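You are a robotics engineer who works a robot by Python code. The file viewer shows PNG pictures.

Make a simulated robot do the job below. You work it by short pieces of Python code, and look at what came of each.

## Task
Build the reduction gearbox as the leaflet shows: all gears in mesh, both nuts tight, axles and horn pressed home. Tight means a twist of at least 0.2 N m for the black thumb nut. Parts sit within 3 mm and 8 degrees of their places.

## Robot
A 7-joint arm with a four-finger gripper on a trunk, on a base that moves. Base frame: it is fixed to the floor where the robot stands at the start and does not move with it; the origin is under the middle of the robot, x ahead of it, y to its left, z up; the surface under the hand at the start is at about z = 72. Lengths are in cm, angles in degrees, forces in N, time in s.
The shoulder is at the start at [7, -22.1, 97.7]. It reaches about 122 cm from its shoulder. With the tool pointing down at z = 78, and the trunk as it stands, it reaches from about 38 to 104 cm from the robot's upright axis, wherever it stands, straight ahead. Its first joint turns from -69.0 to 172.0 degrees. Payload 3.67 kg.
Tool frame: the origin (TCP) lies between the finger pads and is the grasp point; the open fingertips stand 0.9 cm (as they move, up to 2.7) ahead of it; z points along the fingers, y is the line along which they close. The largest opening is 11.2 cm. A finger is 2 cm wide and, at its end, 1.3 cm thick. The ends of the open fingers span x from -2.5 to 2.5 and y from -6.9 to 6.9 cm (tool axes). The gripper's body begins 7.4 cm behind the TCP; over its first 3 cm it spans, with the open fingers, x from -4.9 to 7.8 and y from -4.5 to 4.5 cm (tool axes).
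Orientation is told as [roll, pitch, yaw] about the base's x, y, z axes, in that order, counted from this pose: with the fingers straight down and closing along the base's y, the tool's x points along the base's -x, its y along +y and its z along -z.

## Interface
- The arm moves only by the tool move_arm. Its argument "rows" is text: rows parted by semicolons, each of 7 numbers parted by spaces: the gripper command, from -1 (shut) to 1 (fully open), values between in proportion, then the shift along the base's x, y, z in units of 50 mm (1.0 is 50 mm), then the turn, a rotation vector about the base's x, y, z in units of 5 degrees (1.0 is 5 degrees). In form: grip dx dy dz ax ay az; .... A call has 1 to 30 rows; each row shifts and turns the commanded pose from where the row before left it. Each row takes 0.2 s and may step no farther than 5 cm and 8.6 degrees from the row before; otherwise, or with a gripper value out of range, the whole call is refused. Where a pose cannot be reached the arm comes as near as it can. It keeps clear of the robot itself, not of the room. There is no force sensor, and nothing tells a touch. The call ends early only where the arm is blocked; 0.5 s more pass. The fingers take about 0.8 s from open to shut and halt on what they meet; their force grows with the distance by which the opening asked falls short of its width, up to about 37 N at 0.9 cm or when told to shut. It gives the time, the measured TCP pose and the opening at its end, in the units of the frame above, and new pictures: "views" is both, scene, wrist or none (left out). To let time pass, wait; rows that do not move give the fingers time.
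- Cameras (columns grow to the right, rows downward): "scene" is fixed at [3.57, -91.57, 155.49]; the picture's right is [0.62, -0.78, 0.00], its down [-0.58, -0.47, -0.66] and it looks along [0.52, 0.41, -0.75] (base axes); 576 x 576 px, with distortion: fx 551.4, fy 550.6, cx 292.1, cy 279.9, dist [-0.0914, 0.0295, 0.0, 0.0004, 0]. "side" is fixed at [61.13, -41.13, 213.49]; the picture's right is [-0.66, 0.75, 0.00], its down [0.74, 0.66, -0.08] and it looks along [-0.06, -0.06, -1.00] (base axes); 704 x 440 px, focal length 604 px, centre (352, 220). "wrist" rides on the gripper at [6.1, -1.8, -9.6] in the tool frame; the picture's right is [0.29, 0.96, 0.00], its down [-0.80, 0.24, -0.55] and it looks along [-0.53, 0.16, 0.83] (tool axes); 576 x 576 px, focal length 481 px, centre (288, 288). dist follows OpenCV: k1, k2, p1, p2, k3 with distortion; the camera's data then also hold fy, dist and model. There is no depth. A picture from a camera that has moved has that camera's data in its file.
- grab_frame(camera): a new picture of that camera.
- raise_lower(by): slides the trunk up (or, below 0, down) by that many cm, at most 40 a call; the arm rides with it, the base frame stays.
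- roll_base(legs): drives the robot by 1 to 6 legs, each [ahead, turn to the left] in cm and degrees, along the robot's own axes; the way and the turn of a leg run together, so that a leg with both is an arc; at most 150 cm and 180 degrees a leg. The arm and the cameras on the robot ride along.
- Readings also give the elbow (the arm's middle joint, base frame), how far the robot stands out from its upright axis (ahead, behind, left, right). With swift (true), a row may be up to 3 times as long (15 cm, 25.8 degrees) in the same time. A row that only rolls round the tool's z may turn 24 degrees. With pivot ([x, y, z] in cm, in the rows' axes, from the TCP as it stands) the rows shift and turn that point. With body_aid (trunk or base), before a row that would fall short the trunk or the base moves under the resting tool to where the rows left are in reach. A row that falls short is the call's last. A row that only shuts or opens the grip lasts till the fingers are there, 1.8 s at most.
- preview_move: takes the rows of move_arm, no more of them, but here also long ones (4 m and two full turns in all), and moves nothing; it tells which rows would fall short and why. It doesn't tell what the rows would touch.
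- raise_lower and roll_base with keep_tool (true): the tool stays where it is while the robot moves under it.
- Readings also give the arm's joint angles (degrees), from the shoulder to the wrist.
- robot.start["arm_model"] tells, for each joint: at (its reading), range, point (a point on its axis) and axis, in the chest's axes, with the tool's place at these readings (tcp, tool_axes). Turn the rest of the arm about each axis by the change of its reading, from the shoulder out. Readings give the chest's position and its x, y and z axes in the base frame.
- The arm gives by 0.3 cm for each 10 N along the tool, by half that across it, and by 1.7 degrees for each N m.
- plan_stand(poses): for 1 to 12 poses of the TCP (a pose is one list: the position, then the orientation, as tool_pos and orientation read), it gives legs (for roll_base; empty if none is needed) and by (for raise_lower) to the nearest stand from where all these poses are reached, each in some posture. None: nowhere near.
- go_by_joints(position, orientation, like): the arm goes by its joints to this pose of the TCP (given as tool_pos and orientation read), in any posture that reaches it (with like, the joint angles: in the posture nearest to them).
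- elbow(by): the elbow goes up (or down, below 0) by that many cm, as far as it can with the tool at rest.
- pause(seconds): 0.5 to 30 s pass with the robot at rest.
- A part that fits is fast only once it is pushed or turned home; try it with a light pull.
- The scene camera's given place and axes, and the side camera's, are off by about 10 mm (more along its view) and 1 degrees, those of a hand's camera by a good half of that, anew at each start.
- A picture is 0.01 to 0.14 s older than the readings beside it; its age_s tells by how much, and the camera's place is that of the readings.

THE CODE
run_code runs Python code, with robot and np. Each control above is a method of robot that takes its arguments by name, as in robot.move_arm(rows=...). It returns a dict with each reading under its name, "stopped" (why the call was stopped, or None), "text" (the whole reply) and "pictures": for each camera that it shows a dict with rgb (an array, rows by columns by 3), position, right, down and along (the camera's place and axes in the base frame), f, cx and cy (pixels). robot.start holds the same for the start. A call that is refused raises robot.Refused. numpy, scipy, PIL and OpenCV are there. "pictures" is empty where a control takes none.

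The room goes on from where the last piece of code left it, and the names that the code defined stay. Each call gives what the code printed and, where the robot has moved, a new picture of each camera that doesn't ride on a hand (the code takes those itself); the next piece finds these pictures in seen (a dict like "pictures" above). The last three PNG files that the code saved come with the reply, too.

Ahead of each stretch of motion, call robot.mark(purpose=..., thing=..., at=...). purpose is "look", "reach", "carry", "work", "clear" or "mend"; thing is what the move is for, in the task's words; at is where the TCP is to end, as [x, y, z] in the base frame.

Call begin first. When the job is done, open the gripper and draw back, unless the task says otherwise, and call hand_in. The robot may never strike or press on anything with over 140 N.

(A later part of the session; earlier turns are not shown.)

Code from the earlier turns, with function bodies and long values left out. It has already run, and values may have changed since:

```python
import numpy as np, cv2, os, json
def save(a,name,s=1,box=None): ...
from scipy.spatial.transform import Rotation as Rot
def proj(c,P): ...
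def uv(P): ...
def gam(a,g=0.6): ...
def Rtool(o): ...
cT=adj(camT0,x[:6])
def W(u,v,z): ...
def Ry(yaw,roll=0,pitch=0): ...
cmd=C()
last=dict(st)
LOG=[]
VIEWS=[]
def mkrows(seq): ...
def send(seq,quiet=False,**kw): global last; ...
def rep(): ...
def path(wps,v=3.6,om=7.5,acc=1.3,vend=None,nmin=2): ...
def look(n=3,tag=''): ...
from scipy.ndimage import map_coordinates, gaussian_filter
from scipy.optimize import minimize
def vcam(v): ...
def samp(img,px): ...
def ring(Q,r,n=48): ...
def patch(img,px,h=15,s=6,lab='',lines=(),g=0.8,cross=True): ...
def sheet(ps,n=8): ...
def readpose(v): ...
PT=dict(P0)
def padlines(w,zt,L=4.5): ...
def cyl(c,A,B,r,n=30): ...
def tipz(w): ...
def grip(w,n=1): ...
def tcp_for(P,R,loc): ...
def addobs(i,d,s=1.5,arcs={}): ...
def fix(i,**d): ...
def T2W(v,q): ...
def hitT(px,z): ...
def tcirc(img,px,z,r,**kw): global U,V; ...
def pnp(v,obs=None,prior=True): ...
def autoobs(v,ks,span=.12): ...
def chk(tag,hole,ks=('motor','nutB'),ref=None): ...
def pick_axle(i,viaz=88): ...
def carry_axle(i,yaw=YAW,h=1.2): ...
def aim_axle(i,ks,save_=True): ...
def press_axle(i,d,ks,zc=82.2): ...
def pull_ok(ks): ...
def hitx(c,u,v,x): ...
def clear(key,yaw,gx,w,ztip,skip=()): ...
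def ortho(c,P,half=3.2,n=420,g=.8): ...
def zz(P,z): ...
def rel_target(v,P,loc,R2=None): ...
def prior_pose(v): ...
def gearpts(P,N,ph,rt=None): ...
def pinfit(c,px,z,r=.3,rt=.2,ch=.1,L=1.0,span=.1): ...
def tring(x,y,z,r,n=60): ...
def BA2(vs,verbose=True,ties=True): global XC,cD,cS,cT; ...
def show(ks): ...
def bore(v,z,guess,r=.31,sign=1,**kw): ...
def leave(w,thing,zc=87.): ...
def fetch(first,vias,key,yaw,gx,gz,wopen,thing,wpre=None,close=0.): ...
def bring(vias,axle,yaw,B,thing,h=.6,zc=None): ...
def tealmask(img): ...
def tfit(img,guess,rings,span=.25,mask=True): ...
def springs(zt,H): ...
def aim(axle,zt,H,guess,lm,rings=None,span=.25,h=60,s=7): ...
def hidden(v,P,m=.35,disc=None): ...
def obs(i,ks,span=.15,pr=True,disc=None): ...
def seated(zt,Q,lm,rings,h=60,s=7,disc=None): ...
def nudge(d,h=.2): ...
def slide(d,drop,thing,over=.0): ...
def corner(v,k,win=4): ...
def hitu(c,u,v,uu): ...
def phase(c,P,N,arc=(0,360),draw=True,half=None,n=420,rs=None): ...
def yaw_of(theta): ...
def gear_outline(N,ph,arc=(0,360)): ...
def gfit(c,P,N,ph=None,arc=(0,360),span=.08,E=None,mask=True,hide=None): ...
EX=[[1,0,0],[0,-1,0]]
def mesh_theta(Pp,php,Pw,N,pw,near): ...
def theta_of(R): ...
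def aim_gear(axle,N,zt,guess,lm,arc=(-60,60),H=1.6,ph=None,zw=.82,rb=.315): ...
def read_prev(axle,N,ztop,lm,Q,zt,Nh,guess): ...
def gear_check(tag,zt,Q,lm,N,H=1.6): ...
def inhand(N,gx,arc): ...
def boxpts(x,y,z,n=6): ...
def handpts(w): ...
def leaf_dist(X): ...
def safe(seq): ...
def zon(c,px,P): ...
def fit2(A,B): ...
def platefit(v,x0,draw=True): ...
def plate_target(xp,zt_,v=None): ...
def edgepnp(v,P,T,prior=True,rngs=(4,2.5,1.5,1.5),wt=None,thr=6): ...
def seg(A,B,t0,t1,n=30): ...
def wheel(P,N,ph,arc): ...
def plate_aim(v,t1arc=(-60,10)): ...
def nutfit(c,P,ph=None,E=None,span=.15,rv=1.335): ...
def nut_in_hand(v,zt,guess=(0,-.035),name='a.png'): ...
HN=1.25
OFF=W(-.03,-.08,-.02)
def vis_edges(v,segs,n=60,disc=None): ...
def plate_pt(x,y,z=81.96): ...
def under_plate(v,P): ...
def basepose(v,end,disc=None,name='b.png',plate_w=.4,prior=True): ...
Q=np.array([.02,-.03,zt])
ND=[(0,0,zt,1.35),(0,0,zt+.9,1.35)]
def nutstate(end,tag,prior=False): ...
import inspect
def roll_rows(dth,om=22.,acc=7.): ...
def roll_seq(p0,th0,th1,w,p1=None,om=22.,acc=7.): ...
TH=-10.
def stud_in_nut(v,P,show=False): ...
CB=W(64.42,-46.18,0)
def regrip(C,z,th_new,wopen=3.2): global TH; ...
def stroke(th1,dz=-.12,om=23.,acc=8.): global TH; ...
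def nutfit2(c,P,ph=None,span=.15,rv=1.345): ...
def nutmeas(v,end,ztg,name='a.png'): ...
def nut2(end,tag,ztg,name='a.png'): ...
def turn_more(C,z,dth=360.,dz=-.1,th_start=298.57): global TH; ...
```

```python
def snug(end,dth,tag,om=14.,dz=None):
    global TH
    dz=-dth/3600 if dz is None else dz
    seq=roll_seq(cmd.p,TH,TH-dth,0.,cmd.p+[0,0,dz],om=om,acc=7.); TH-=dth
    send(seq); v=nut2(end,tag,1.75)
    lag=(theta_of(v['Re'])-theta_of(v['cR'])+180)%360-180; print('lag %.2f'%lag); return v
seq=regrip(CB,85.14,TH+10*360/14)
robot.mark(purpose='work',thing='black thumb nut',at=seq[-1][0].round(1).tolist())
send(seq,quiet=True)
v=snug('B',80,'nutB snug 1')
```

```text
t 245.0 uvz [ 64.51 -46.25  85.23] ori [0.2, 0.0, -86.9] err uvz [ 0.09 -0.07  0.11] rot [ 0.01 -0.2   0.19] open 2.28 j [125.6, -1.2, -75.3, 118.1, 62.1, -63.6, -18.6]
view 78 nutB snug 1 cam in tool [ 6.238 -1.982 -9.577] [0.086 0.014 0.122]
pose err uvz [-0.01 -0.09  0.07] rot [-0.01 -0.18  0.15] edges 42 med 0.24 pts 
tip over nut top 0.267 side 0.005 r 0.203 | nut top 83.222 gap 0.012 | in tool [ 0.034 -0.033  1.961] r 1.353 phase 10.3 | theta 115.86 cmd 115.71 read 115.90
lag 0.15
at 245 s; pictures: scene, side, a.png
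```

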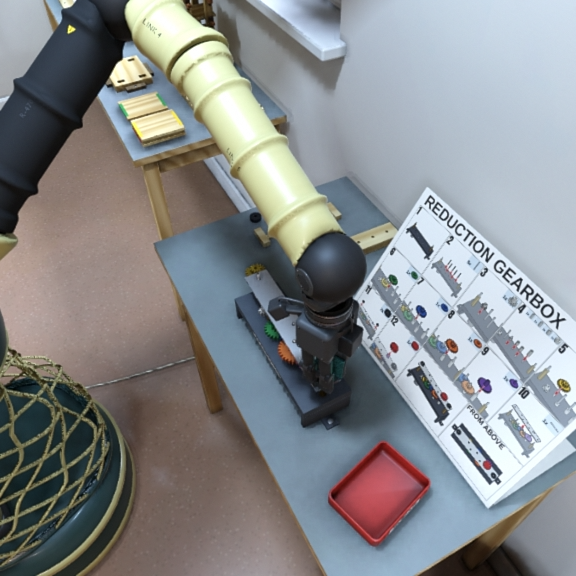

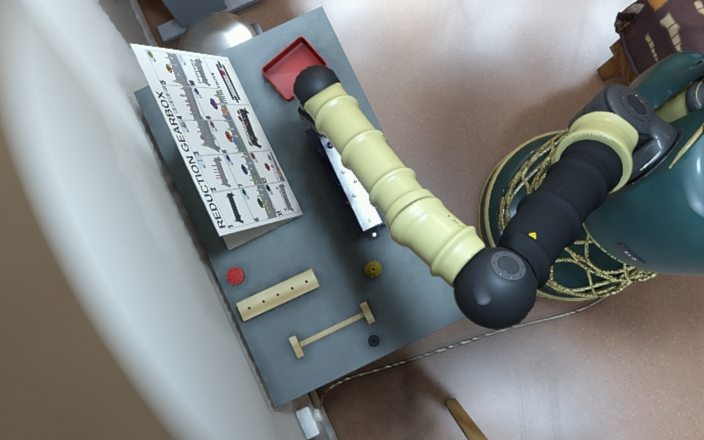

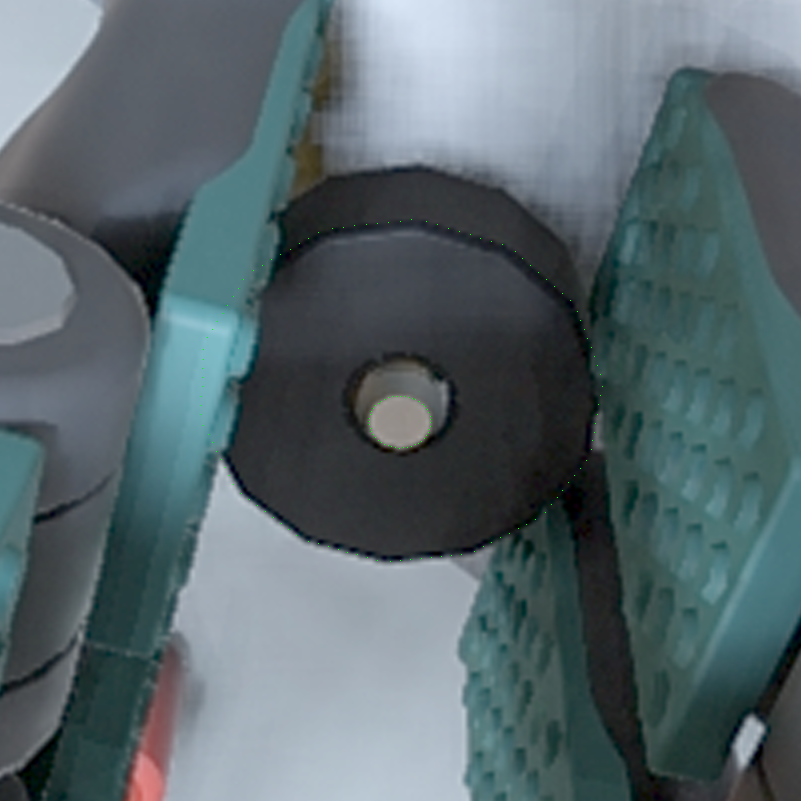

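```python
v=snug('B',50,'nutB snug 2',om=12.)
```

```text
t 246.3 uvz [ 64.52 -46.25  85.22] ori [0.2, 0.1, -136.8] err uvz [ 0.1  -0.07  0.12] rot [-0.08 -0.21  0.29] open 2.28 j [118.4, -2.8, -80.6, 118.2, 67.8, -70.7, 27.6]
view 79 nutB snug 2 cam in tool [ 6.068 -1.911 -9.556] [0.003 0.113 0.164]
pose err uvz [-0.03 -0.06  0.1 ] rot [-0.05 -0.29  0.23] edges 47 med 0.25 pts 
tip over nut top 0.261 side 0.002 r 0.205 | nut top 83.229 gap 0.019 | in tool [ 0.023 -0.026  1.97 ] r 1.356 phase 12.1 | theta 65.94 cmd 65.71 read 66.00
lag 0.23
at 246 s; pictures: scene, side, a.png
```

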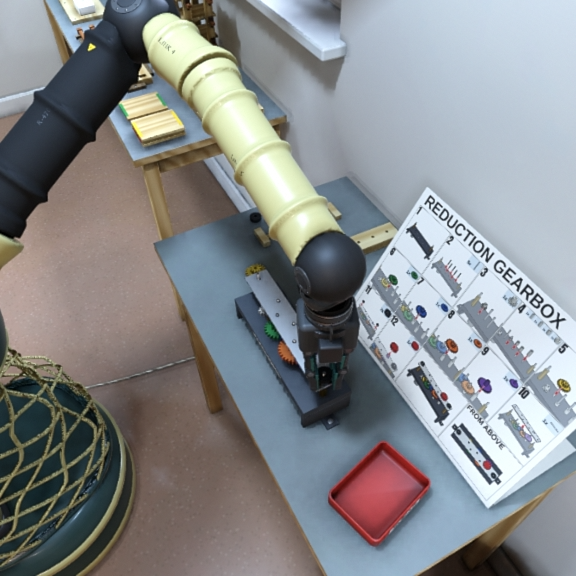

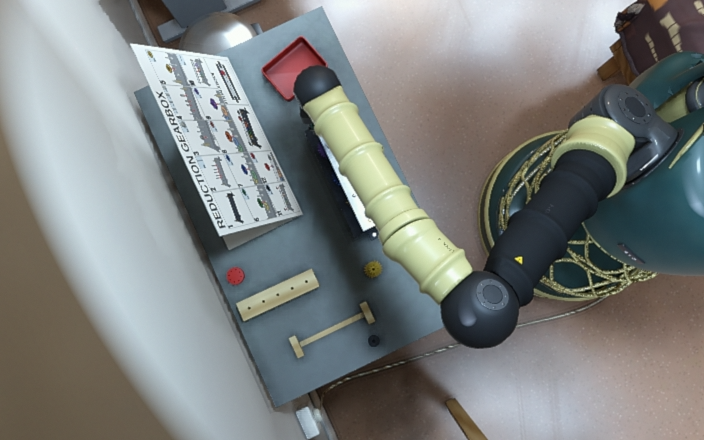

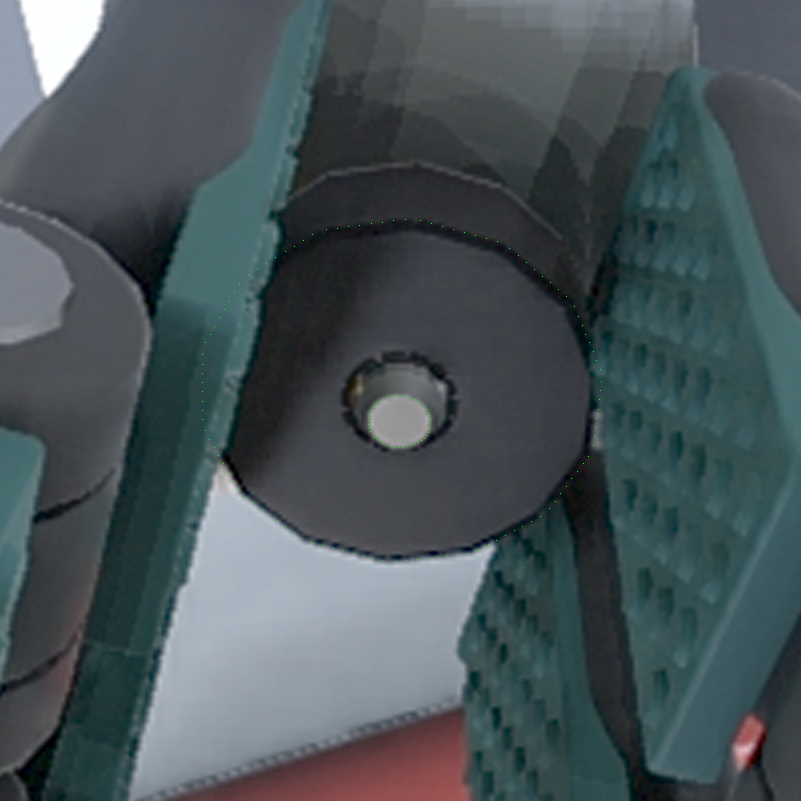

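```python
v=snug('B',38,'nutB snug 3',om=10.)
```

```text
t 247.6 uvz [ 64.53 -46.26  85.22] ori [0.0, 0.2, -174.8] err uvz [ 0.11 -0.08  0.13] rot [ 0.02 -0.2   0.29] open 2.28 j [113.7, -3.4, -84.1, 118.1, 70.8, -75.6, 63.8]
view 80 nutB snug 3 cam in tool [ 6.021 -1.905 -9.659] [ 0.085 -0.016  0.077]
pose err uvz [-0.02 -0.09  0.19] rot [ 0.05 -0.19  0.26] edges 53 med 0.18 pts 
tip over nut top 0.263 side 0.004 r 0.206 | nut top 83.226 gap 0.016 | in tool [-0.023 -0.018  2.048] r 1.361 phase 11.9 | theta 27.97 cmd 27.71 read 28.00
lag 0.26
at 248 s; pictures: scene, side, a.png
```

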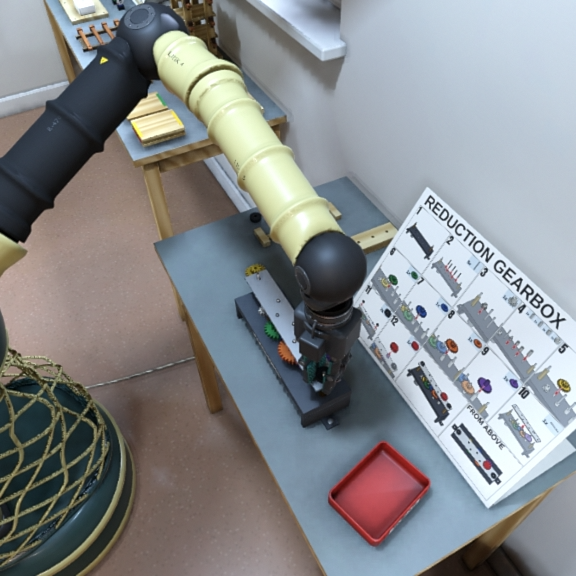

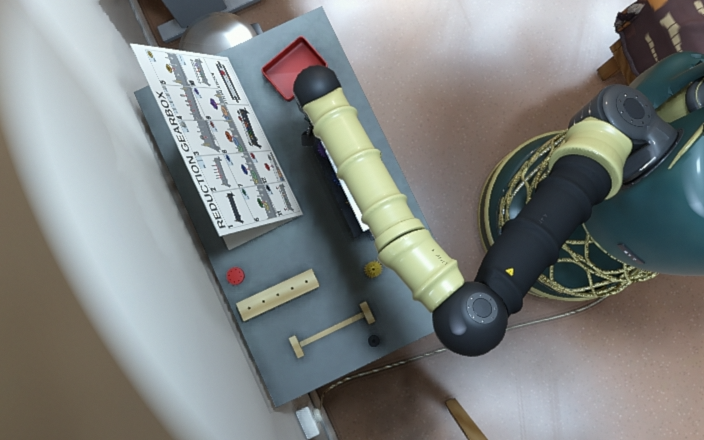

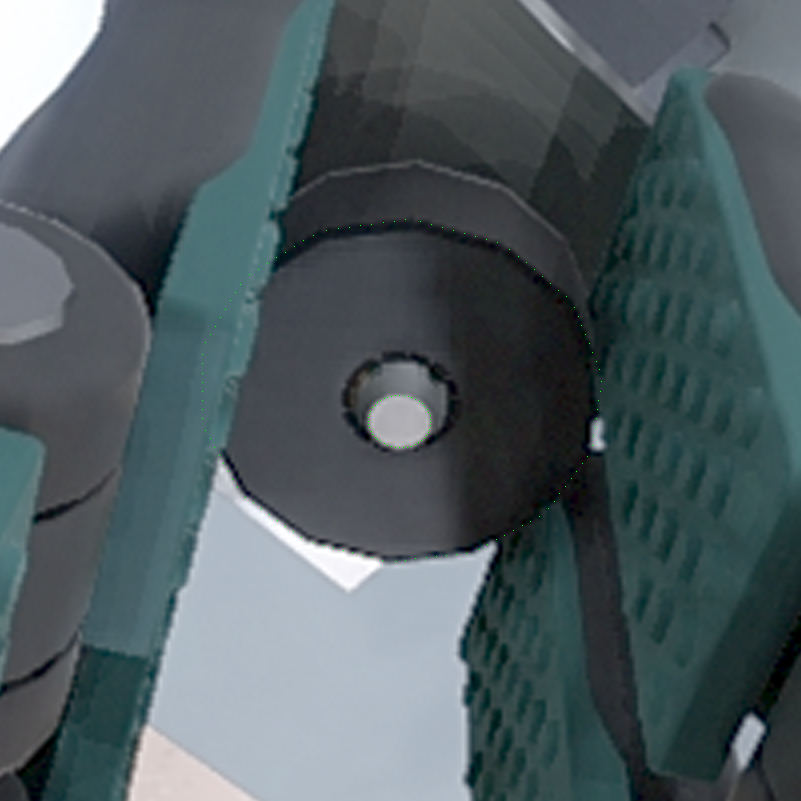

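```python
v=snug('B',45,'nutB snug 4',om=10.)
```

```text
t 249.1 uvz [ 64.53 -46.27  85.2 ] ori [-0.2, 0.0, 140.9] err uvz [ 0.11 -0.09  0.12] rot [ 0.15 -0.13  0.99] open 2.32 j [108.8, -3.8, -87.7, 118.0, 73.8, -80.5, 106.7]
view 81 nutB snug 4 cam in tool [ 5.946 -1.851 -9.694] [-0.102  0.059  0.124]
pose err uvz [-0.02 -0.11  0.18] rot [ 0.08 -0.11  0.9 ] edges 66 med 0.23 pts 
tip over nut top 0.277 side 0.004 r 0.202 | nut top 83.213 gap 0.003 | in tool [-0.035 -0.022  2.048] r 1.358 phase 15.5 | theta 343.61 cmd 342.71 read 343.70
lag 0.90
at 249 s; pictures: scene, side, a.png
```

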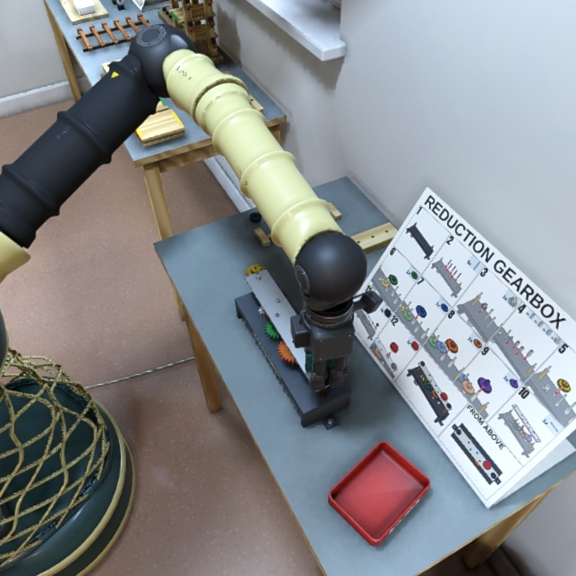

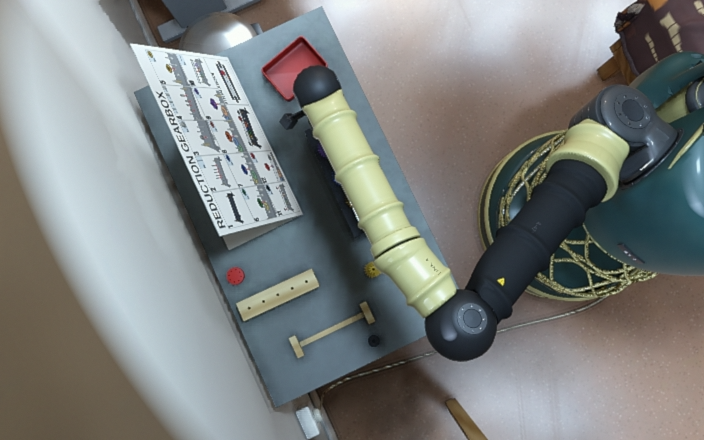

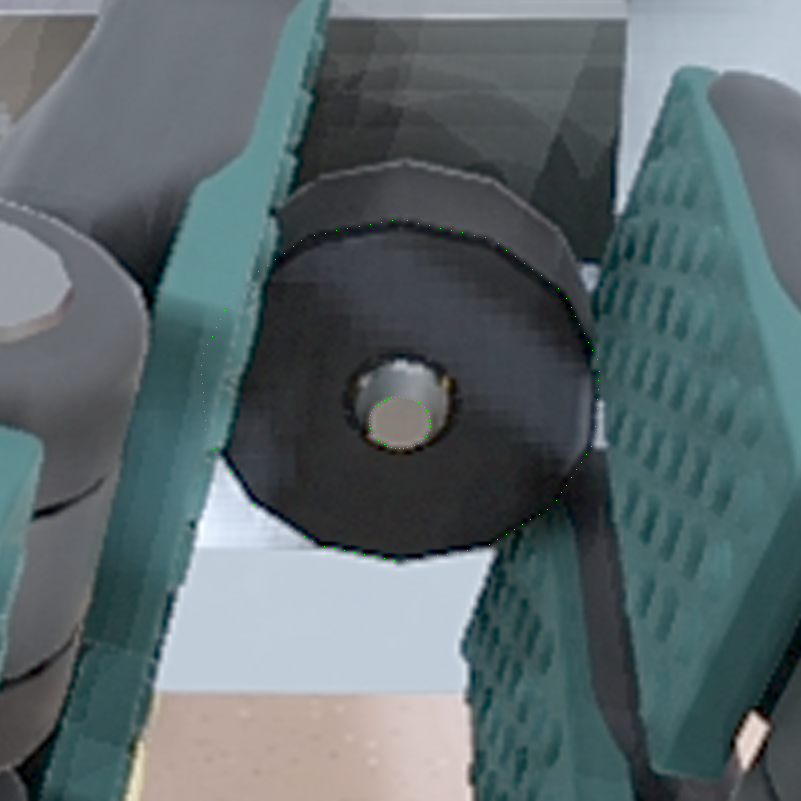

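```python
v=snug('B',8,'nutB snug 5',om=4.,dz=0)
```

```text
t 249.8 uvz [ 64.32 -46.22  85.23] ori [0.0, 0.0, 132.7] err uvz [-0.1  -0.04  0.15] rot [0.   0.   0.79] open 2.32 j [107.8, -3.8, -88.3, 118.1, 74.5, -81.4, 114.5]
view 82 nutB snug 5 cam in tool [ 6.123 -1.725 -9.53 ] [0.137 0.072 0.09 ]
pose err uvz [-0.04 -0.11  0.13] rot [ 0.01 -0.1   0.74] edges 64 med 0.24 pts 
tip over nut top 0.287 side 0.002 r 0.201 | nut top 83.202 gap -0.008 | in tool [-0.009 -0.026  2.   ] r 1.353 phase 15.8 | theta 335.45 cmd 334.71 read 335.50
lag 0.74
at 250 s; pictures: scene, side, a.png
```

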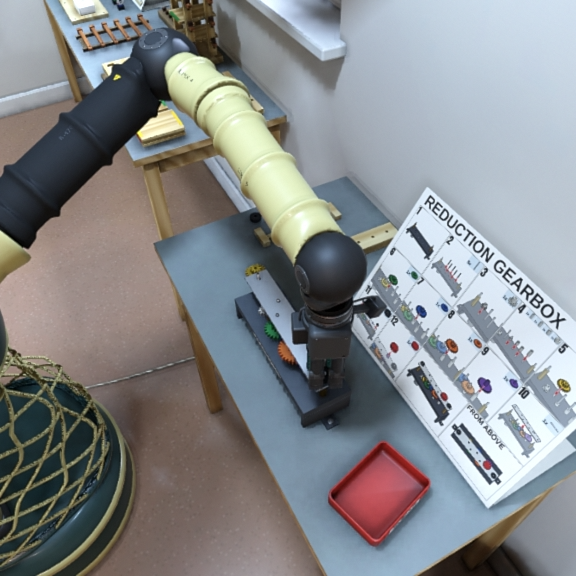

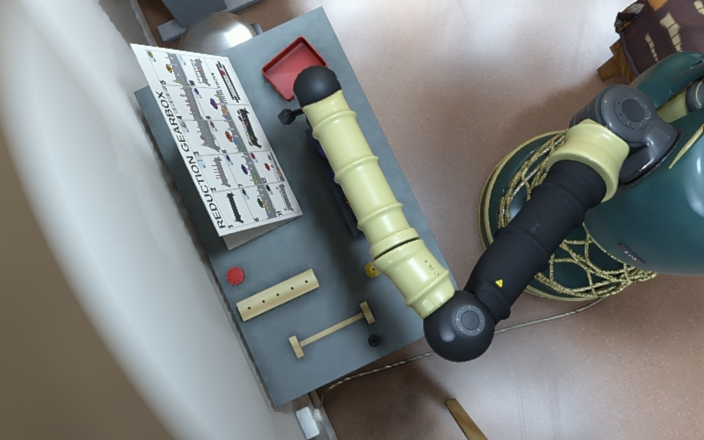

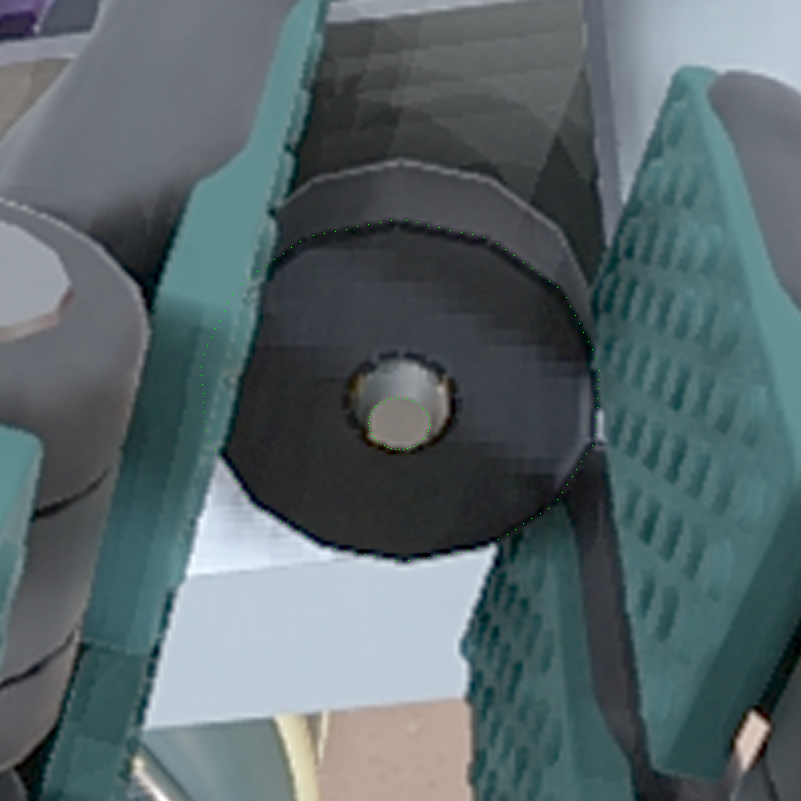

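```python
v=snug('B',15,'nutB snug 6',om=5.,dz=0)
```

```text
t 250.8 uvz [ 64.32 -46.23  85.22] ori [-0.1, 0.0, 117.5] err uvz [-0.1  -0.05  0.14] rot [ 0.05 -0.09  0.59] open 2.32 j [106.7, -3.8, -89.3, 118.0, 75.0, -82.7, 129.3]
view 83 nutB snug 6 cam in tool [ 6.133 -1.965 -9.457] [ 0.103 -0.043  0.052]
pose err uvz [-0.05 -0.11  0.08] rot [ 0.08 -0.13  0.57] edges 78 med 0.14 pts 
tip over nut top -0.118 side 0.084 r 0.139 | nut top 83.607 gap 0.397 | in tool [ 0.375 -0.083  1.465] r 1.343 phase 18.6 | theta 320.28 cmd 319.71 read 320.30
lag 0.57
at 251 s; pictures: scene, side, a.png
```

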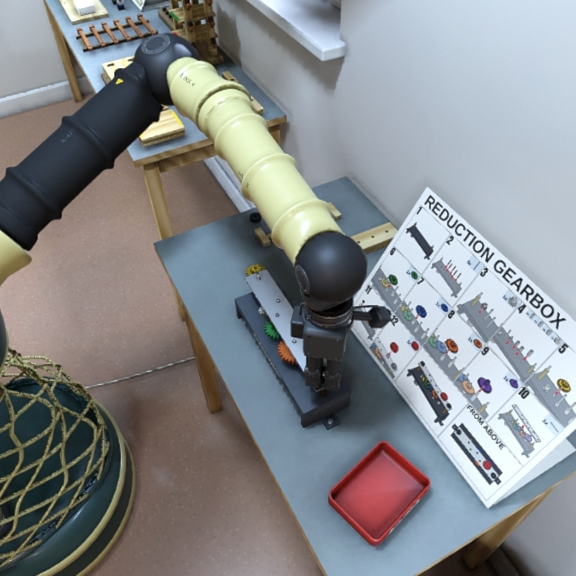

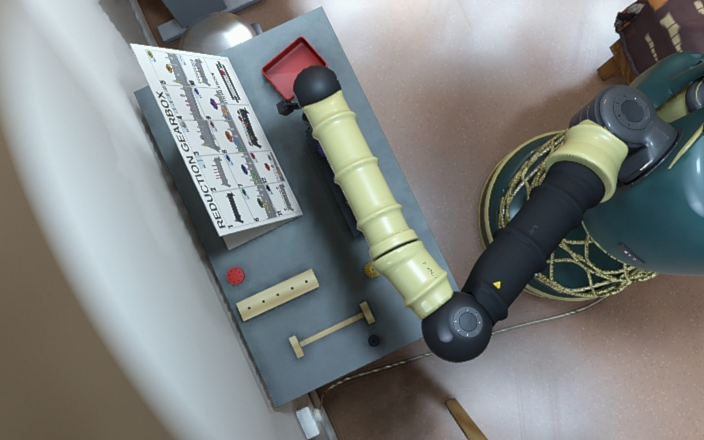

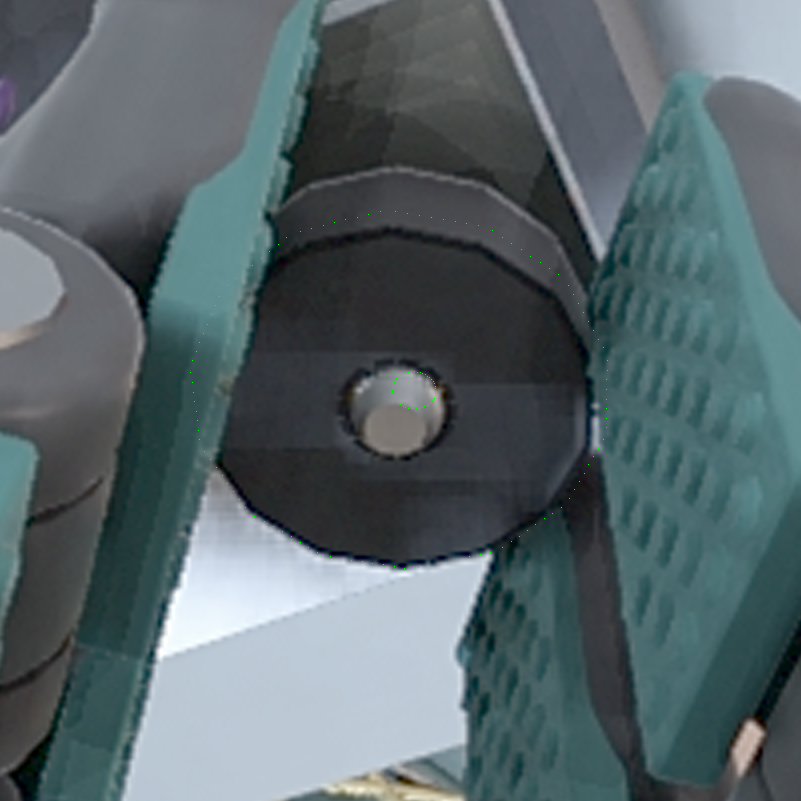

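```python
ims=[]
for i in range(77,84):
    vv=VIEWS[i]; ct=dict(cT); ct['rgb']=vv['rgb']
    P,ph,r,L2=nutfit2(ct,np.array([0.02,-0.03,1.97]),span=.1)
    print(i,vv['tag'],P.round(3),'ph %.1f r %.3f'%(ph,r),'theta %.2f cmd %.2f'%(theta_of(vv['Re']),theta_of(vv['cR'])),'open',vv['w'])
    if i>=80: ims.append(patch(vv['rgb'],proj(cT,np.array([0.02,-0.03,1.97]))[0],h=70,s=4,cross=False,g=.5,lab=str(i)))
save(sheet(ims,2),'a.png')
for L_ in LOG[-8:]:
    print(round(theta_of(L_[1]),2),L_[3]['orientation'],L_[3]['joint angles'],L_[3]['opening'])
print(last['text'])
```

```text
77 nutB stroke 4 [-0.012 -0.026  1.97 ] ph 12.5 r 1.358 theta 298.41 cmd 298.57 open 2.33
78 nutB snug 1 [ 0.03  -0.035  1.97 ] ph 10.2 r 1.356 theta 115.86 cmd 115.71 open 2.28
79 nutB snug 2 [ 0.024 -0.03   1.97 ] ph 10.5 r 1.356 theta 65.94 cmd 65.71 open 2.28
80 nutB snug 3 [ 0.025 -0.031  1.97 ] ph 10.6 r 1.353 theta 27.97 cmd 27.71 open 2.28
81 nutB snug 4 [ 0.013 -0.036  1.97 ] ph 15.6 r 1.352 theta 343.61 cmd 342.71 open 2.32
82 nutB snug 5 [ 0.011 -0.029  1.97 ] ph 16.6 r 1.349 theta 335.45 cmd 334.71 open 2.32
83 nutB snug 6 [ 0.    -0.028  1.97 ] ph 16.4 r 1.349 theta 320.28 cmd 319.71 open 2.32
298.57 [-0.3, 0.0, 95.7] [104.9, -3.9, -90.3, 118.3, 76.5, -84.1, 150.6] 2.33
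195.71 [0.2, 0.0, -7.2] [140.5, 4.3, -64.7, 118.0, 46.3, -49.8, -86.2] 2.28
115.71 [0.2, 0.0, -86.9] [125.6, -1.2, -75.3, 118.1, 62.1, -63.6, -18.6] 2.28
65.71 [0.2, 0.1, -136.8] [118.4, -2.8, -80.6, 118.2, 67.8, -70.7, 27.6] 2.28
27.71 [0.0, 0.2, -174.8] [113.7, -3.4, -84.1, 118.1, 70.8, -75.6, 63.8] 2.28
342.71 [-0.2, 0.0, 140.9] [108.8, -3.8, -87.7, 118.0, 73.8, -80.5, 106.7] 2.32
334.71 [0.0, 0.0, 132.7] [107.8, -3.8, -88.3, 118.1, 74.5, -81.4, 114.5] 2.32
319.71 [-0.1, 0.0, 117.5] [106.7, -3.8, -89.3, 118.0, 75.0, -82.7, 129.3] 2.32
time: 250.8
tool_pos: [41.38, -67.54, 85.22]
orientation: [-0.1, 0.0, 117.5]
opening: 2.32
joint angles: [106.7, -3.8, -89.3, 118.0, 75.0, -82.7, 129.3]
elbow: [56.93, -22.61, 112.5]
joints allow a turn about the tool's z of: [40.0, -360.0]
trunk travel left (down, up): [-42.5, 41.5]
robot x, y, heading: [0.02, 0.08, 0.1]
stands out: [65.9, 28.0, 30.0, 74.5]
chest position: [0.08, -0.09, 97.6]
chest axes: [[1.0, 0.0, 0.0001], [0.0, 1.0, 0.0001], [-0.0001, -0.0001, 1.0]]
at 251 s; pictures: a.png
```

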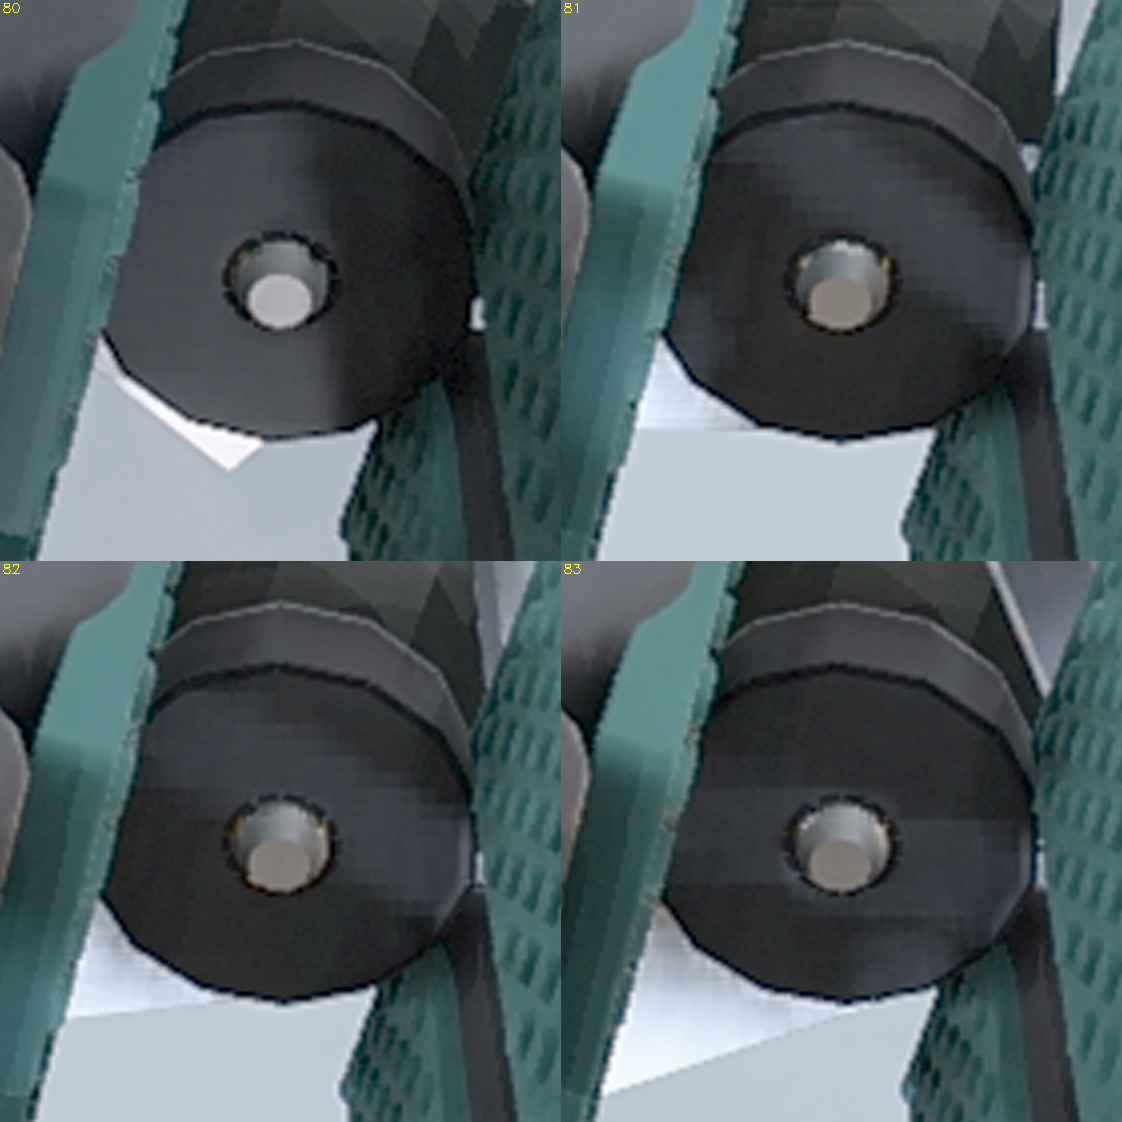

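```python
e=[]
for i,L_ in enumerate(LOG):
    R=Rtool(L_[3]['orientation']); a=np.degrees(Rot.from_matrix(R@L_[1].T).as_rotvec())
    dj=L_[3]['joint angles'][6]-LOG[i-1][3]['joint angles'][6] if i else 0
    e.append((L_[3]['time'],a[2],dj))
e=np.array(e); print(len(e)); print(' '.join('%.0f:%.2f(%.0f)'%tuple(t) for t in e))
print(e[e[:,0]<208,1].std(),np.abs(e[e[:,0]<208,1]).max())
```

```text
106
2:0.00(0) 5:-0.10(29) 7:-0.10(23) 8:-0.10(-2) 11:-0.10(-7) 13:-0.10(-8) 14:0.10(-0) 15:-0.10(-0) 16:0.10(-0) 17:0.10(-0) 18:0.00(0) 19:-0.00(0) 23:-0.10(18) 27:0.10(-20) 29:-0.10(-1) 30:-0.00(0) 30:-0.00(0) 34:0.00(22) 38:0.00(-22) 40:0.10(-1) 41:0.10(0) 41:0.00(0) 46:-0.00(25) 49:-0.00(-27) 51:0.10(-1) 52:0.10(0) 53:0.10(0) 58:0.00(30) 62:-0.10(-56) 64:0.10(-0) 65:0.00(-1) 66:-0.00(0) 69:0.00(-14) 71:-0.10(10) 73:-0.10(-0) 76:-0.00(-18) 77:-0.00(0) 79:0.00(-0) 80:-0.10(0) 84:-0.00(11) 88:-0.00(-14) 90:-0.00(0) 91:-0.20(0) 96:-0.20(15) 100:-0.20(-16) 101:-0.20(0) 103:-0.10(0) 103:-0.10(0) 107:-0.10(-32) 110:-0.10(5) 112:-0.30(-2) 113:-0.30(0) 119:0.10(36) 123:0.10(-30) 125:0.00(-0) 126:0.00(0) 130:-0.10(3) 132:0.02(3) 134:0.02(-1) 135:0.12(-0) 136:0.12(0) 140:0.00(12) 142:0.07(-5) 144:0.04(-4) 146:-0.06(-1) 146:0.14(0) 151:-0.09(13) 154:-0.26(-10) 156:-0.26(-1) 156:-0.26(0) 162:0.20(82) 166:0.18(-90) 168:0.18(-0) 168:0.28(0) 172:0.10(28) 174:0.10(-1) 178:-0.13(-20) 179:-0.14(-0) 180:0.06(0) 185:0.07(25) 190:0.21(42) 191:0.04(-1) 192:0.04(-0) 193:0.04(-0) 194:0.04(0) 198:-0.10(-62) 200:-0.10(0) 205:0.00(-116) 206:-0.10(0) 207:-0.10(-1) 208:-0.10(0) 208:-0.10(0) 212:-0.10(250) 216:0.03(-253) 220:-0.47(303) 225:-0.07(-305) 230:-0.07(304) 235:-0.17(-306) 239:-0.07(306) 243:-0.11(-237) 245:0.19(68) 246:0.29(46) 248:0.29(36) 249:0.99(43) 250:0.79(8) 251:0.59(15)
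0.11631076736170907 0.2999125812286131
at 251 s; pictures: none, as the robot has not moved
```

```python
def nutmeas(v,end,ztg,name='a.png',h0=None):
    ct=dict(cT); ct['rgb']=v['rgb']
    P,ph,r,L2=nutfit2(ct,np.array([.02,-.03,ztg]),span=.12)
    x,L=stud_in_nut(v,P,h0)
    v['nut']=(P,ph,r,x); top=PT['stud'+end][2]-x[0]
    print('tip over nut top %.3f side %.3f r %.3f | nut top %.3f | in tool'%(x[0],x[1],x[2],top),P.round(3),'r %.3f phase %.1f'%(r,ph),'| theta %.2f cmd %.2f read %.2f'%(theta_of(v['Re']),theta_of(v['cR']),theta_of(v['R'])))
    if name: save(patch(v['rgb'],proj(cT,P)[0],h=100,s=4,lines=[L,L2],cross=False,g=.5),name)
def stud_in_nut(v,P,h0=None):
    I=gaussian_filter(v['rgb'].astype(float),(.5,.5,0)); b=np.linspace(0,2*np.pi,48,endpoint=False); Bn=np.c_[np.cos(b),np.sin(b),0*b]
    def ctr(x): return P+np.array([0,0,-x[0]])+x[1]*np.array([.3,.954,0])
    def sc_(x):
        C=ctr(x); r=.203; d=samp(I,proj(cT,C+(r-.02)*Bn))-samp(I,proj(cT,C+(r+.02)*Bn)); return -np.mean(np.sqrt(np.abs(d[:,2])+1))
    hs=np.arange(-.3,.45,.03) if h0 is None else h0+np.arange(-.06,.061,.02)
    b0=min(([h,l] for h in hs for l in(-.02,0,.02)),key=sc_)
    x=minimize(sc_,b0,method='Nelder-Mead',options=dict(initial_simplex=np.array(b0)+np.r_[np.zeros((1,2)),np.diag([.02,.01])],xatol=1e-4,fatol=1e-5)).x
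    return np.r_[x,.203],proj(cT,ctr(x)+.203*Bn)
def nut2(end,tag,h0,name='a.png'):
    v=look(n=5,tag=tag); basepose(v,end,ND,prior=False,name=None); nutmeas(v,end,v['pe'][2]-PT['stud'+end][2]+h0,name,h0); return v
def snug(end,dth,tag,om=14.,dz=0.,h0=.28):
    global TH
    seq=roll_seq(cmd.p,TH,TH-dth,0.,cmd.p+[0,0,dz],om=om,acc=7.); TH-=dth
    send(seq); v=nut2(end,tag,h0)
    lag=(theta_of(v['Re'])-theta_of(v['cR'])+180)%360-180; print('lag %.2f'%lag); return v
for i in range(77,84): nutmeas(VIEWS[i],'B',1.97,None,.28)
v=snug('B',19,'nutB snug 7',om=5.)
```

```text
tip over nut top 0.246 side 0.005 r 0.203 | nut top 83.243 | in tool [-0.012 -0.025  1.97 ] r 1.357 phase 12.5 | theta 298.41 cmd 298.57 read 298.50
tip over nut top 0.272 side 0.008 r 0.203 | nut top 83.217 | in tool [ 0.03  -0.035  1.97 ] r 1.356 phase 10.2 | theta 115.86 cmd 115.71 read 115.90
tip over nut top 0.266 side 0.005 r 0.203 | nut top 83.223 | in tool [ 0.024 -0.03   1.97 ] r 1.356 phase 10.5 | theta 65.94 cmd 65.71 read 66.00
tip over nut top 0.263 side 0.005 r 0.203 | nut top 83.226 | in tool [ 0.025 -0.031  1.97 ] r 1.353 phase 10.6 | theta 27.97 cmd 27.71 read 28.00
tip over nut top 0.276 side 0.008 r 0.203 | nut top 83.214 | in tool [ 0.013 -0.036  1.97 ] r 1.352 phase 15.6 | theta 343.61 cmd 342.71 read 343.70
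tip over nut top 0.281 side 0.002 r 0.203 | nut top 83.209 | in tool [ 0.011 -0.029  1.97 ] r 1.349 phase 16.6 | theta 335.45 cmd 334.71 read 335.50
tip over nut top 0.281 side 0.006 r 0.203 | nut top 83.209 | in tool [ 0.006 -0.032  1.97 ] r 1.352 phase 16.0 | theta 320.28 cmd 319.71 read 320.30
t 251.9 uvz [ 64.3  -46.21  85.2 ] ori [-0.2, 0.2, 99.3] err uvz [-0.12 -0.03  0.12] rot [-0.17 -0.23  1.39] open 2.38 j [104.8, -3.9, -90.6, 118.2, 76.4, -84.5, 146.9]
view 84 nutB snug 7 cam in tool [ 6.223 -1.817 -9.582] [ 0.094 -0.12   0.158]
pose err uvz [-0.07 -0.09  0.11] rot [-0.1  -0.27  1.28] edges 78 med 0.24 pts 
tip over nut top 0.275 side 0.001 r 0.203 | nut top 83.214 | in tool [-0.006 -0.019  1.983] r 1.360 phase 21.4 | theta 301.99 cmd 300.71 read 302.10
lag 1.28
at 252 s; pictures: scene, side, a.png
```

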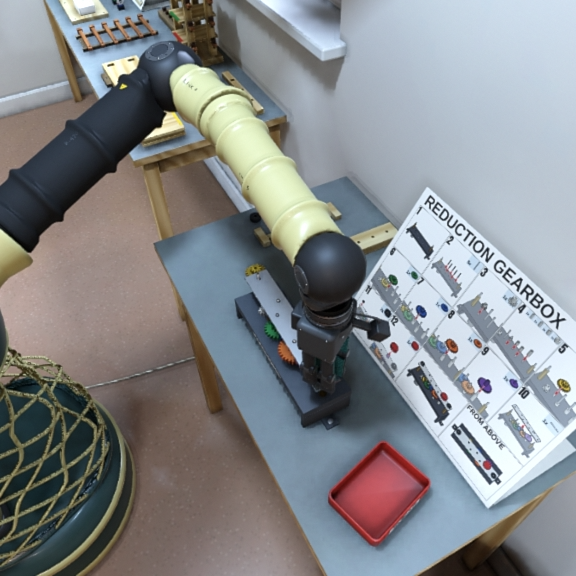

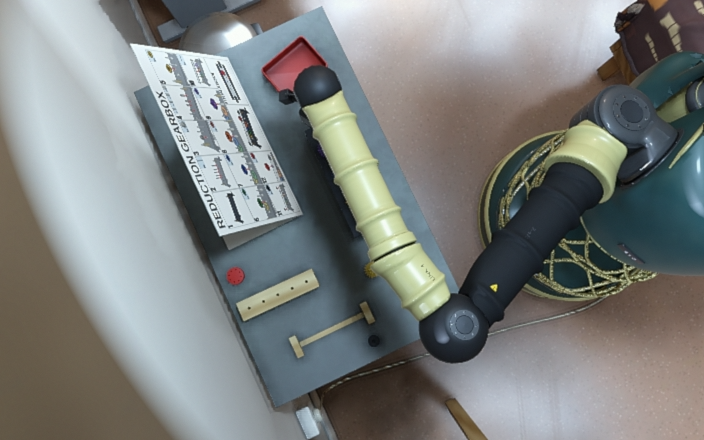

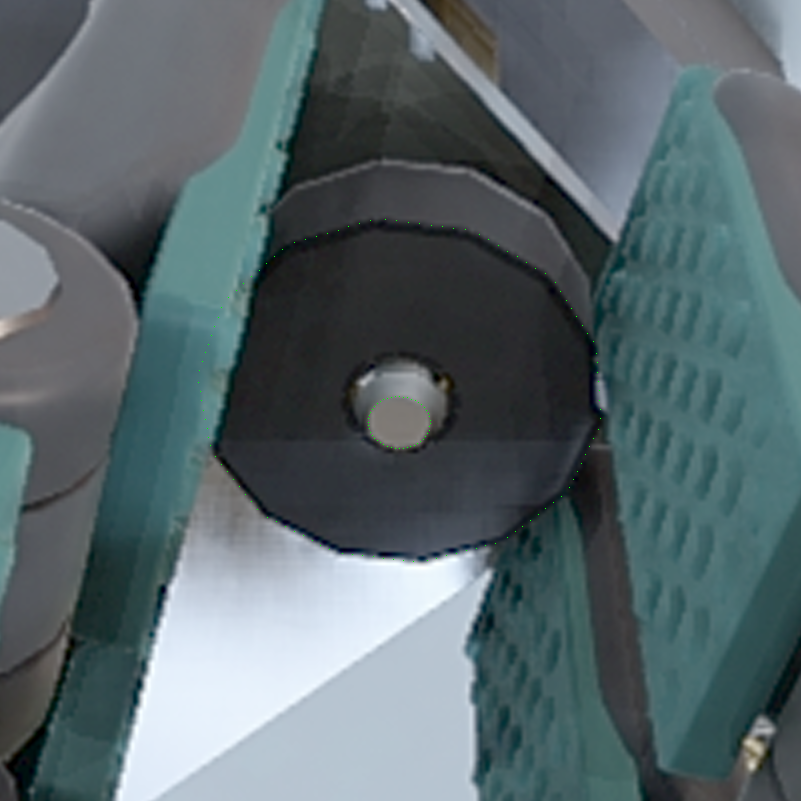

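```python
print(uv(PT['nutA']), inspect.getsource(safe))
RA=Ry(yaw_of(270)); hov=tcp_for(PT['nutA'],RA,(0,-.035,1.72+2.0))
p0=cmd.p.copy()
wps=[(zz(p0,87.5),Ry(yaw_of(TH+8)),3.2,2.4),(W(65,-31,88.3),Ry(yaw_of(60)),3.6),(W(70.5,-10,86),Ry(yaw_of(190)),3.6),(hov+W(-.3,-.8,3.2),Ry(yaw_of(262)),3.6),(hov,RA,3.6,1.8)]
seq=path(wps,om=17.)
print(len(seq),safe(seq)); print(robot.preview_move(rows=mkrows(seq[:30]))['text'][:300])
print(np.array([np.r_[uv(s[0]),theta_of(s[1])] for s in seq]).round(1))
```

```text
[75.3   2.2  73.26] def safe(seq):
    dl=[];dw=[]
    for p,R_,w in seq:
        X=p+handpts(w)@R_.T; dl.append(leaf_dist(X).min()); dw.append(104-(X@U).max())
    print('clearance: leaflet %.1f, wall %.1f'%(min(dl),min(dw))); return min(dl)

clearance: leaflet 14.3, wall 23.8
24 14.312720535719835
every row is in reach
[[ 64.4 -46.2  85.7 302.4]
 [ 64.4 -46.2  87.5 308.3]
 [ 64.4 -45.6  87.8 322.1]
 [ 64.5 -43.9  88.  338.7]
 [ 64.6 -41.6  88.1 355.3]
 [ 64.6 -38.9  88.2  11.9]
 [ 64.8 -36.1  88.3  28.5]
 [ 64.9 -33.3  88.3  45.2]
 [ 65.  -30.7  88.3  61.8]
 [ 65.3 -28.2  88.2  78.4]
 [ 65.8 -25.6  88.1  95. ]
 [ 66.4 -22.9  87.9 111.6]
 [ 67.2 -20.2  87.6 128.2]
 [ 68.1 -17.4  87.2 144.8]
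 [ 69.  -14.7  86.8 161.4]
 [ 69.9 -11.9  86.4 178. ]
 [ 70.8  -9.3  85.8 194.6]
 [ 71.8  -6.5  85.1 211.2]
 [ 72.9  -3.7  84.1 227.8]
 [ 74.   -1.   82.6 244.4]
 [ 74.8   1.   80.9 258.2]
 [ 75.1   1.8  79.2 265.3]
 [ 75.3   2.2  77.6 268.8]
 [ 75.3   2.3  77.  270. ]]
at 252 s; pictures: scene, side
```

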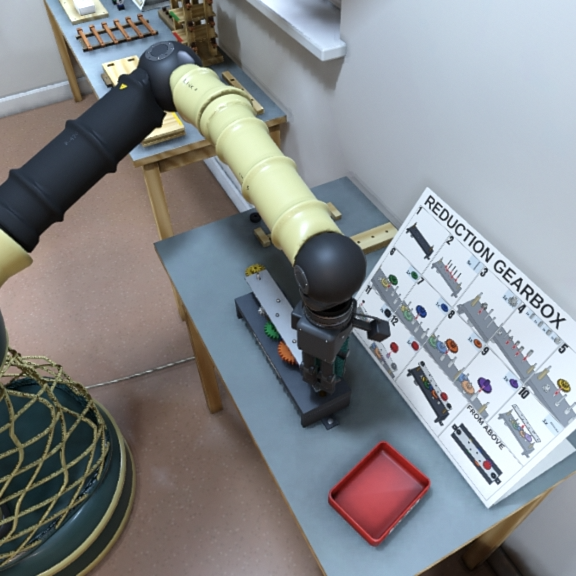

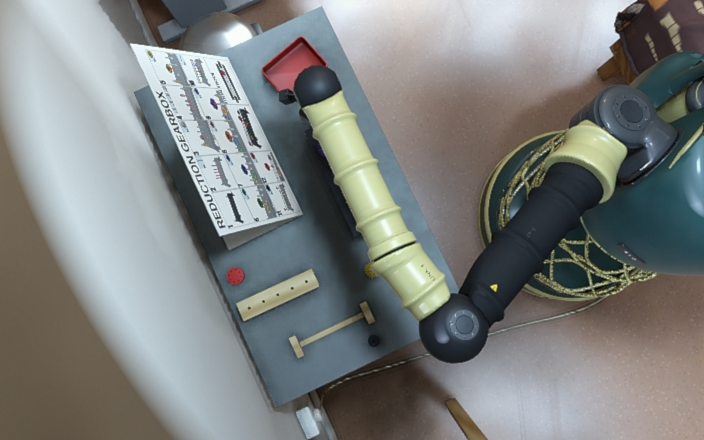

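```python
robot.mark(purpose='clear',thing='black thumb nut',at=zz(p0,87.5).round(1).tolist())
send([(p0,cmd.R.copy(),3.2)],quiet=True)
vB=look(n=3,tag='nutB released'); print('theta',theta_of(vB['R']),theta_of(cmd.R))
ct=dict(cT); ct['rgb']=vB['rgb']; P,ph,r,L2=nutfit2(ct,np.array([.02,-.03,1.87]),span=.2); print(P,ph,r)
robot.mark(purpose='reach',thing='black thumb nut',at=(hov-[0,0,2]).round(1).tolist())
seq=path(wps,om=17.); send(seq,swift=True); TH=270.
v=look(tag='nutA hover'); prior_pose(v); c=vcam(v)
Pn,ph,r,L=nutfit(c,PT['nutA'],span=.4); print(uv(Pn),ph,r)
save(patch(v['rgb'],proj(c,Pn)[0],h=130,s=3,lines=[L],cross=False,g=.6),'a.png')
```

```text
view 85 nutB released cam in tool [ 5.901 -1.801 -9.513] [0.062 0.05  0.144]
theta 300.6 300.71285714285716
[ 8.00794622e-04 -4.49925783e-02  1.87000000e+00] 24.68029719680996 1.3637403148299858
t 259.2 uvz [75.15  2.12 76.79] ori [-0.2, 0.0, 66.9] err uvz [-0.14 -0.16 -0.21] rot [-0.08 -0.18 -0.3 ] open 3.59 j [143.5, 7.3, 0.1, 110.3, -11.0, -33.3, -62.2]
view 86 nutA hover cam in tool [ 6.068 -1.839 -9.634] [-0.018  0.006  0.031]
[75.31  2.18 73.26] 5.18669824144134 1.3139720763569025
at 259 s; pictures: scene, side, a.png
```

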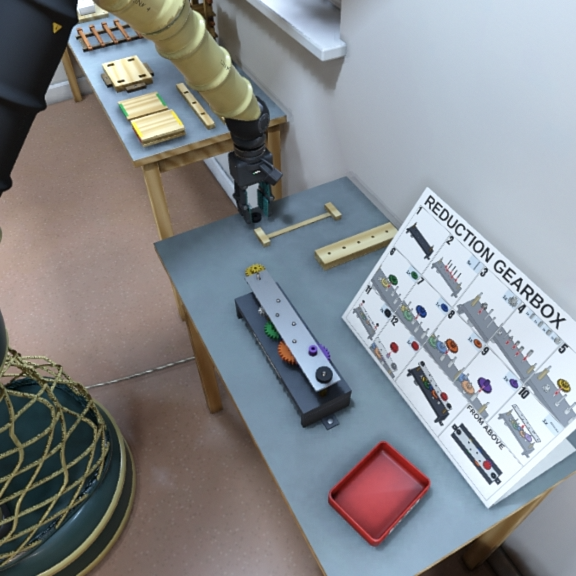

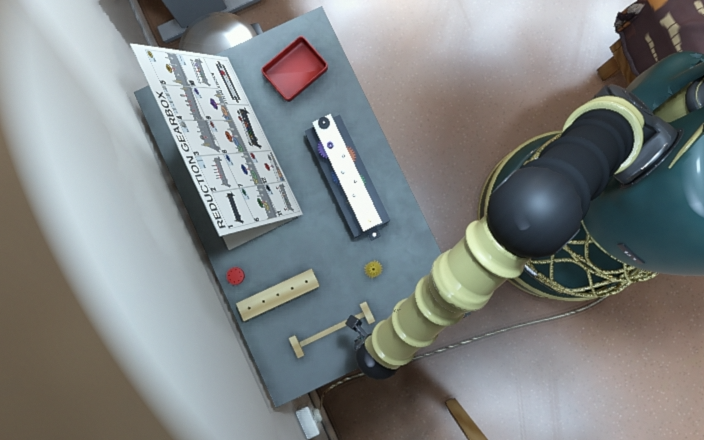

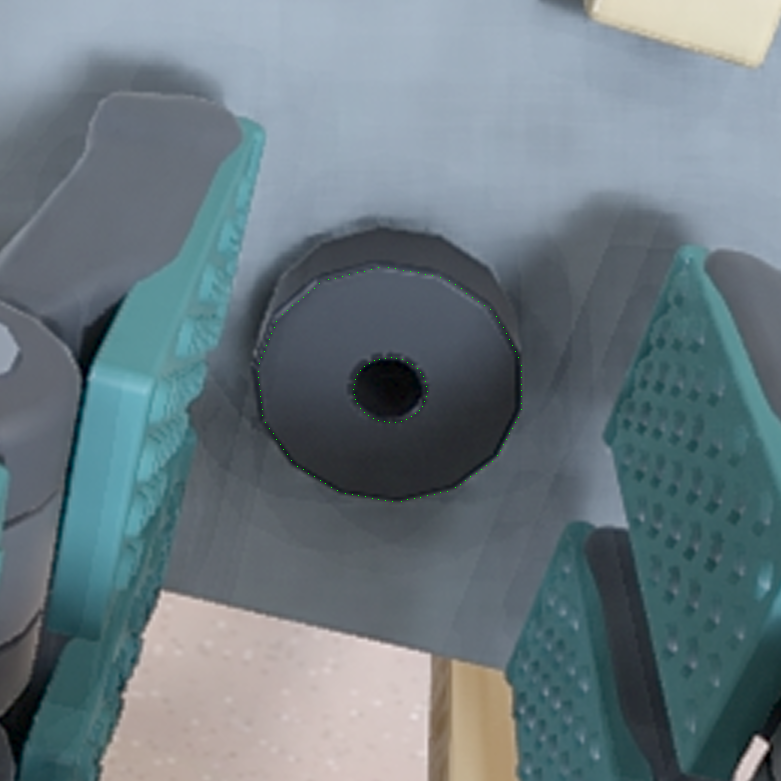

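```python
RA=Ry(yaw_of(276)); tg=rel_target(v,Pn,(0.02,-.035,1.74),RA)
tg[2]=min(tg[2],73.26+1.74+.15); print(uv(tg))
robot.mark(purpose='reach',thing='black thumb nut',at=tg.round(1).tolist())
send(path([(tg,RA,3.3,1.3)])+[(tg,RA,0.)]); TH=276.
v=look(tag='nutA gripped'); prior_pose(v); zt=(v['pe'][2]+cmd.p[2]+OFF[2])/2-73.26; print('zt',zt)
ct=dict(cT); ct['rgb']=v['rgb']; P,ph,r,L2=nutfit2(ct,np.array([.02,-.03,zt]),span=.2); print(P,ph,r)
save(patch(v['rgb'],proj(cT,P)[0],h=100,s=4,lines=[L2],cross=False,g=.5),'a.png')
```

```text
[75.39  2.33 75.15]
t 260.8 uvz [75.46  2.25 75.12] ori [0.0, 0.1, 72.9] err uvz [ 0.07 -0.09 -0.03] rot [-0.1   0.03 -0.3 ] open 2.34 j [141.8, 8.4, 0.9, 109.8, -13.6, -32.5, -65.9]
view 87 nutA gripped cam in tool [ 6.01  -1.739 -9.56 ] [0.031 0.014 0.005]
zt 1.856724711422146
[ 0.09718216 -0.03050233  1.85672471] 14.039487215984757 1.3545434338363704
at 261 s; pictures: scene, side, a.png
```

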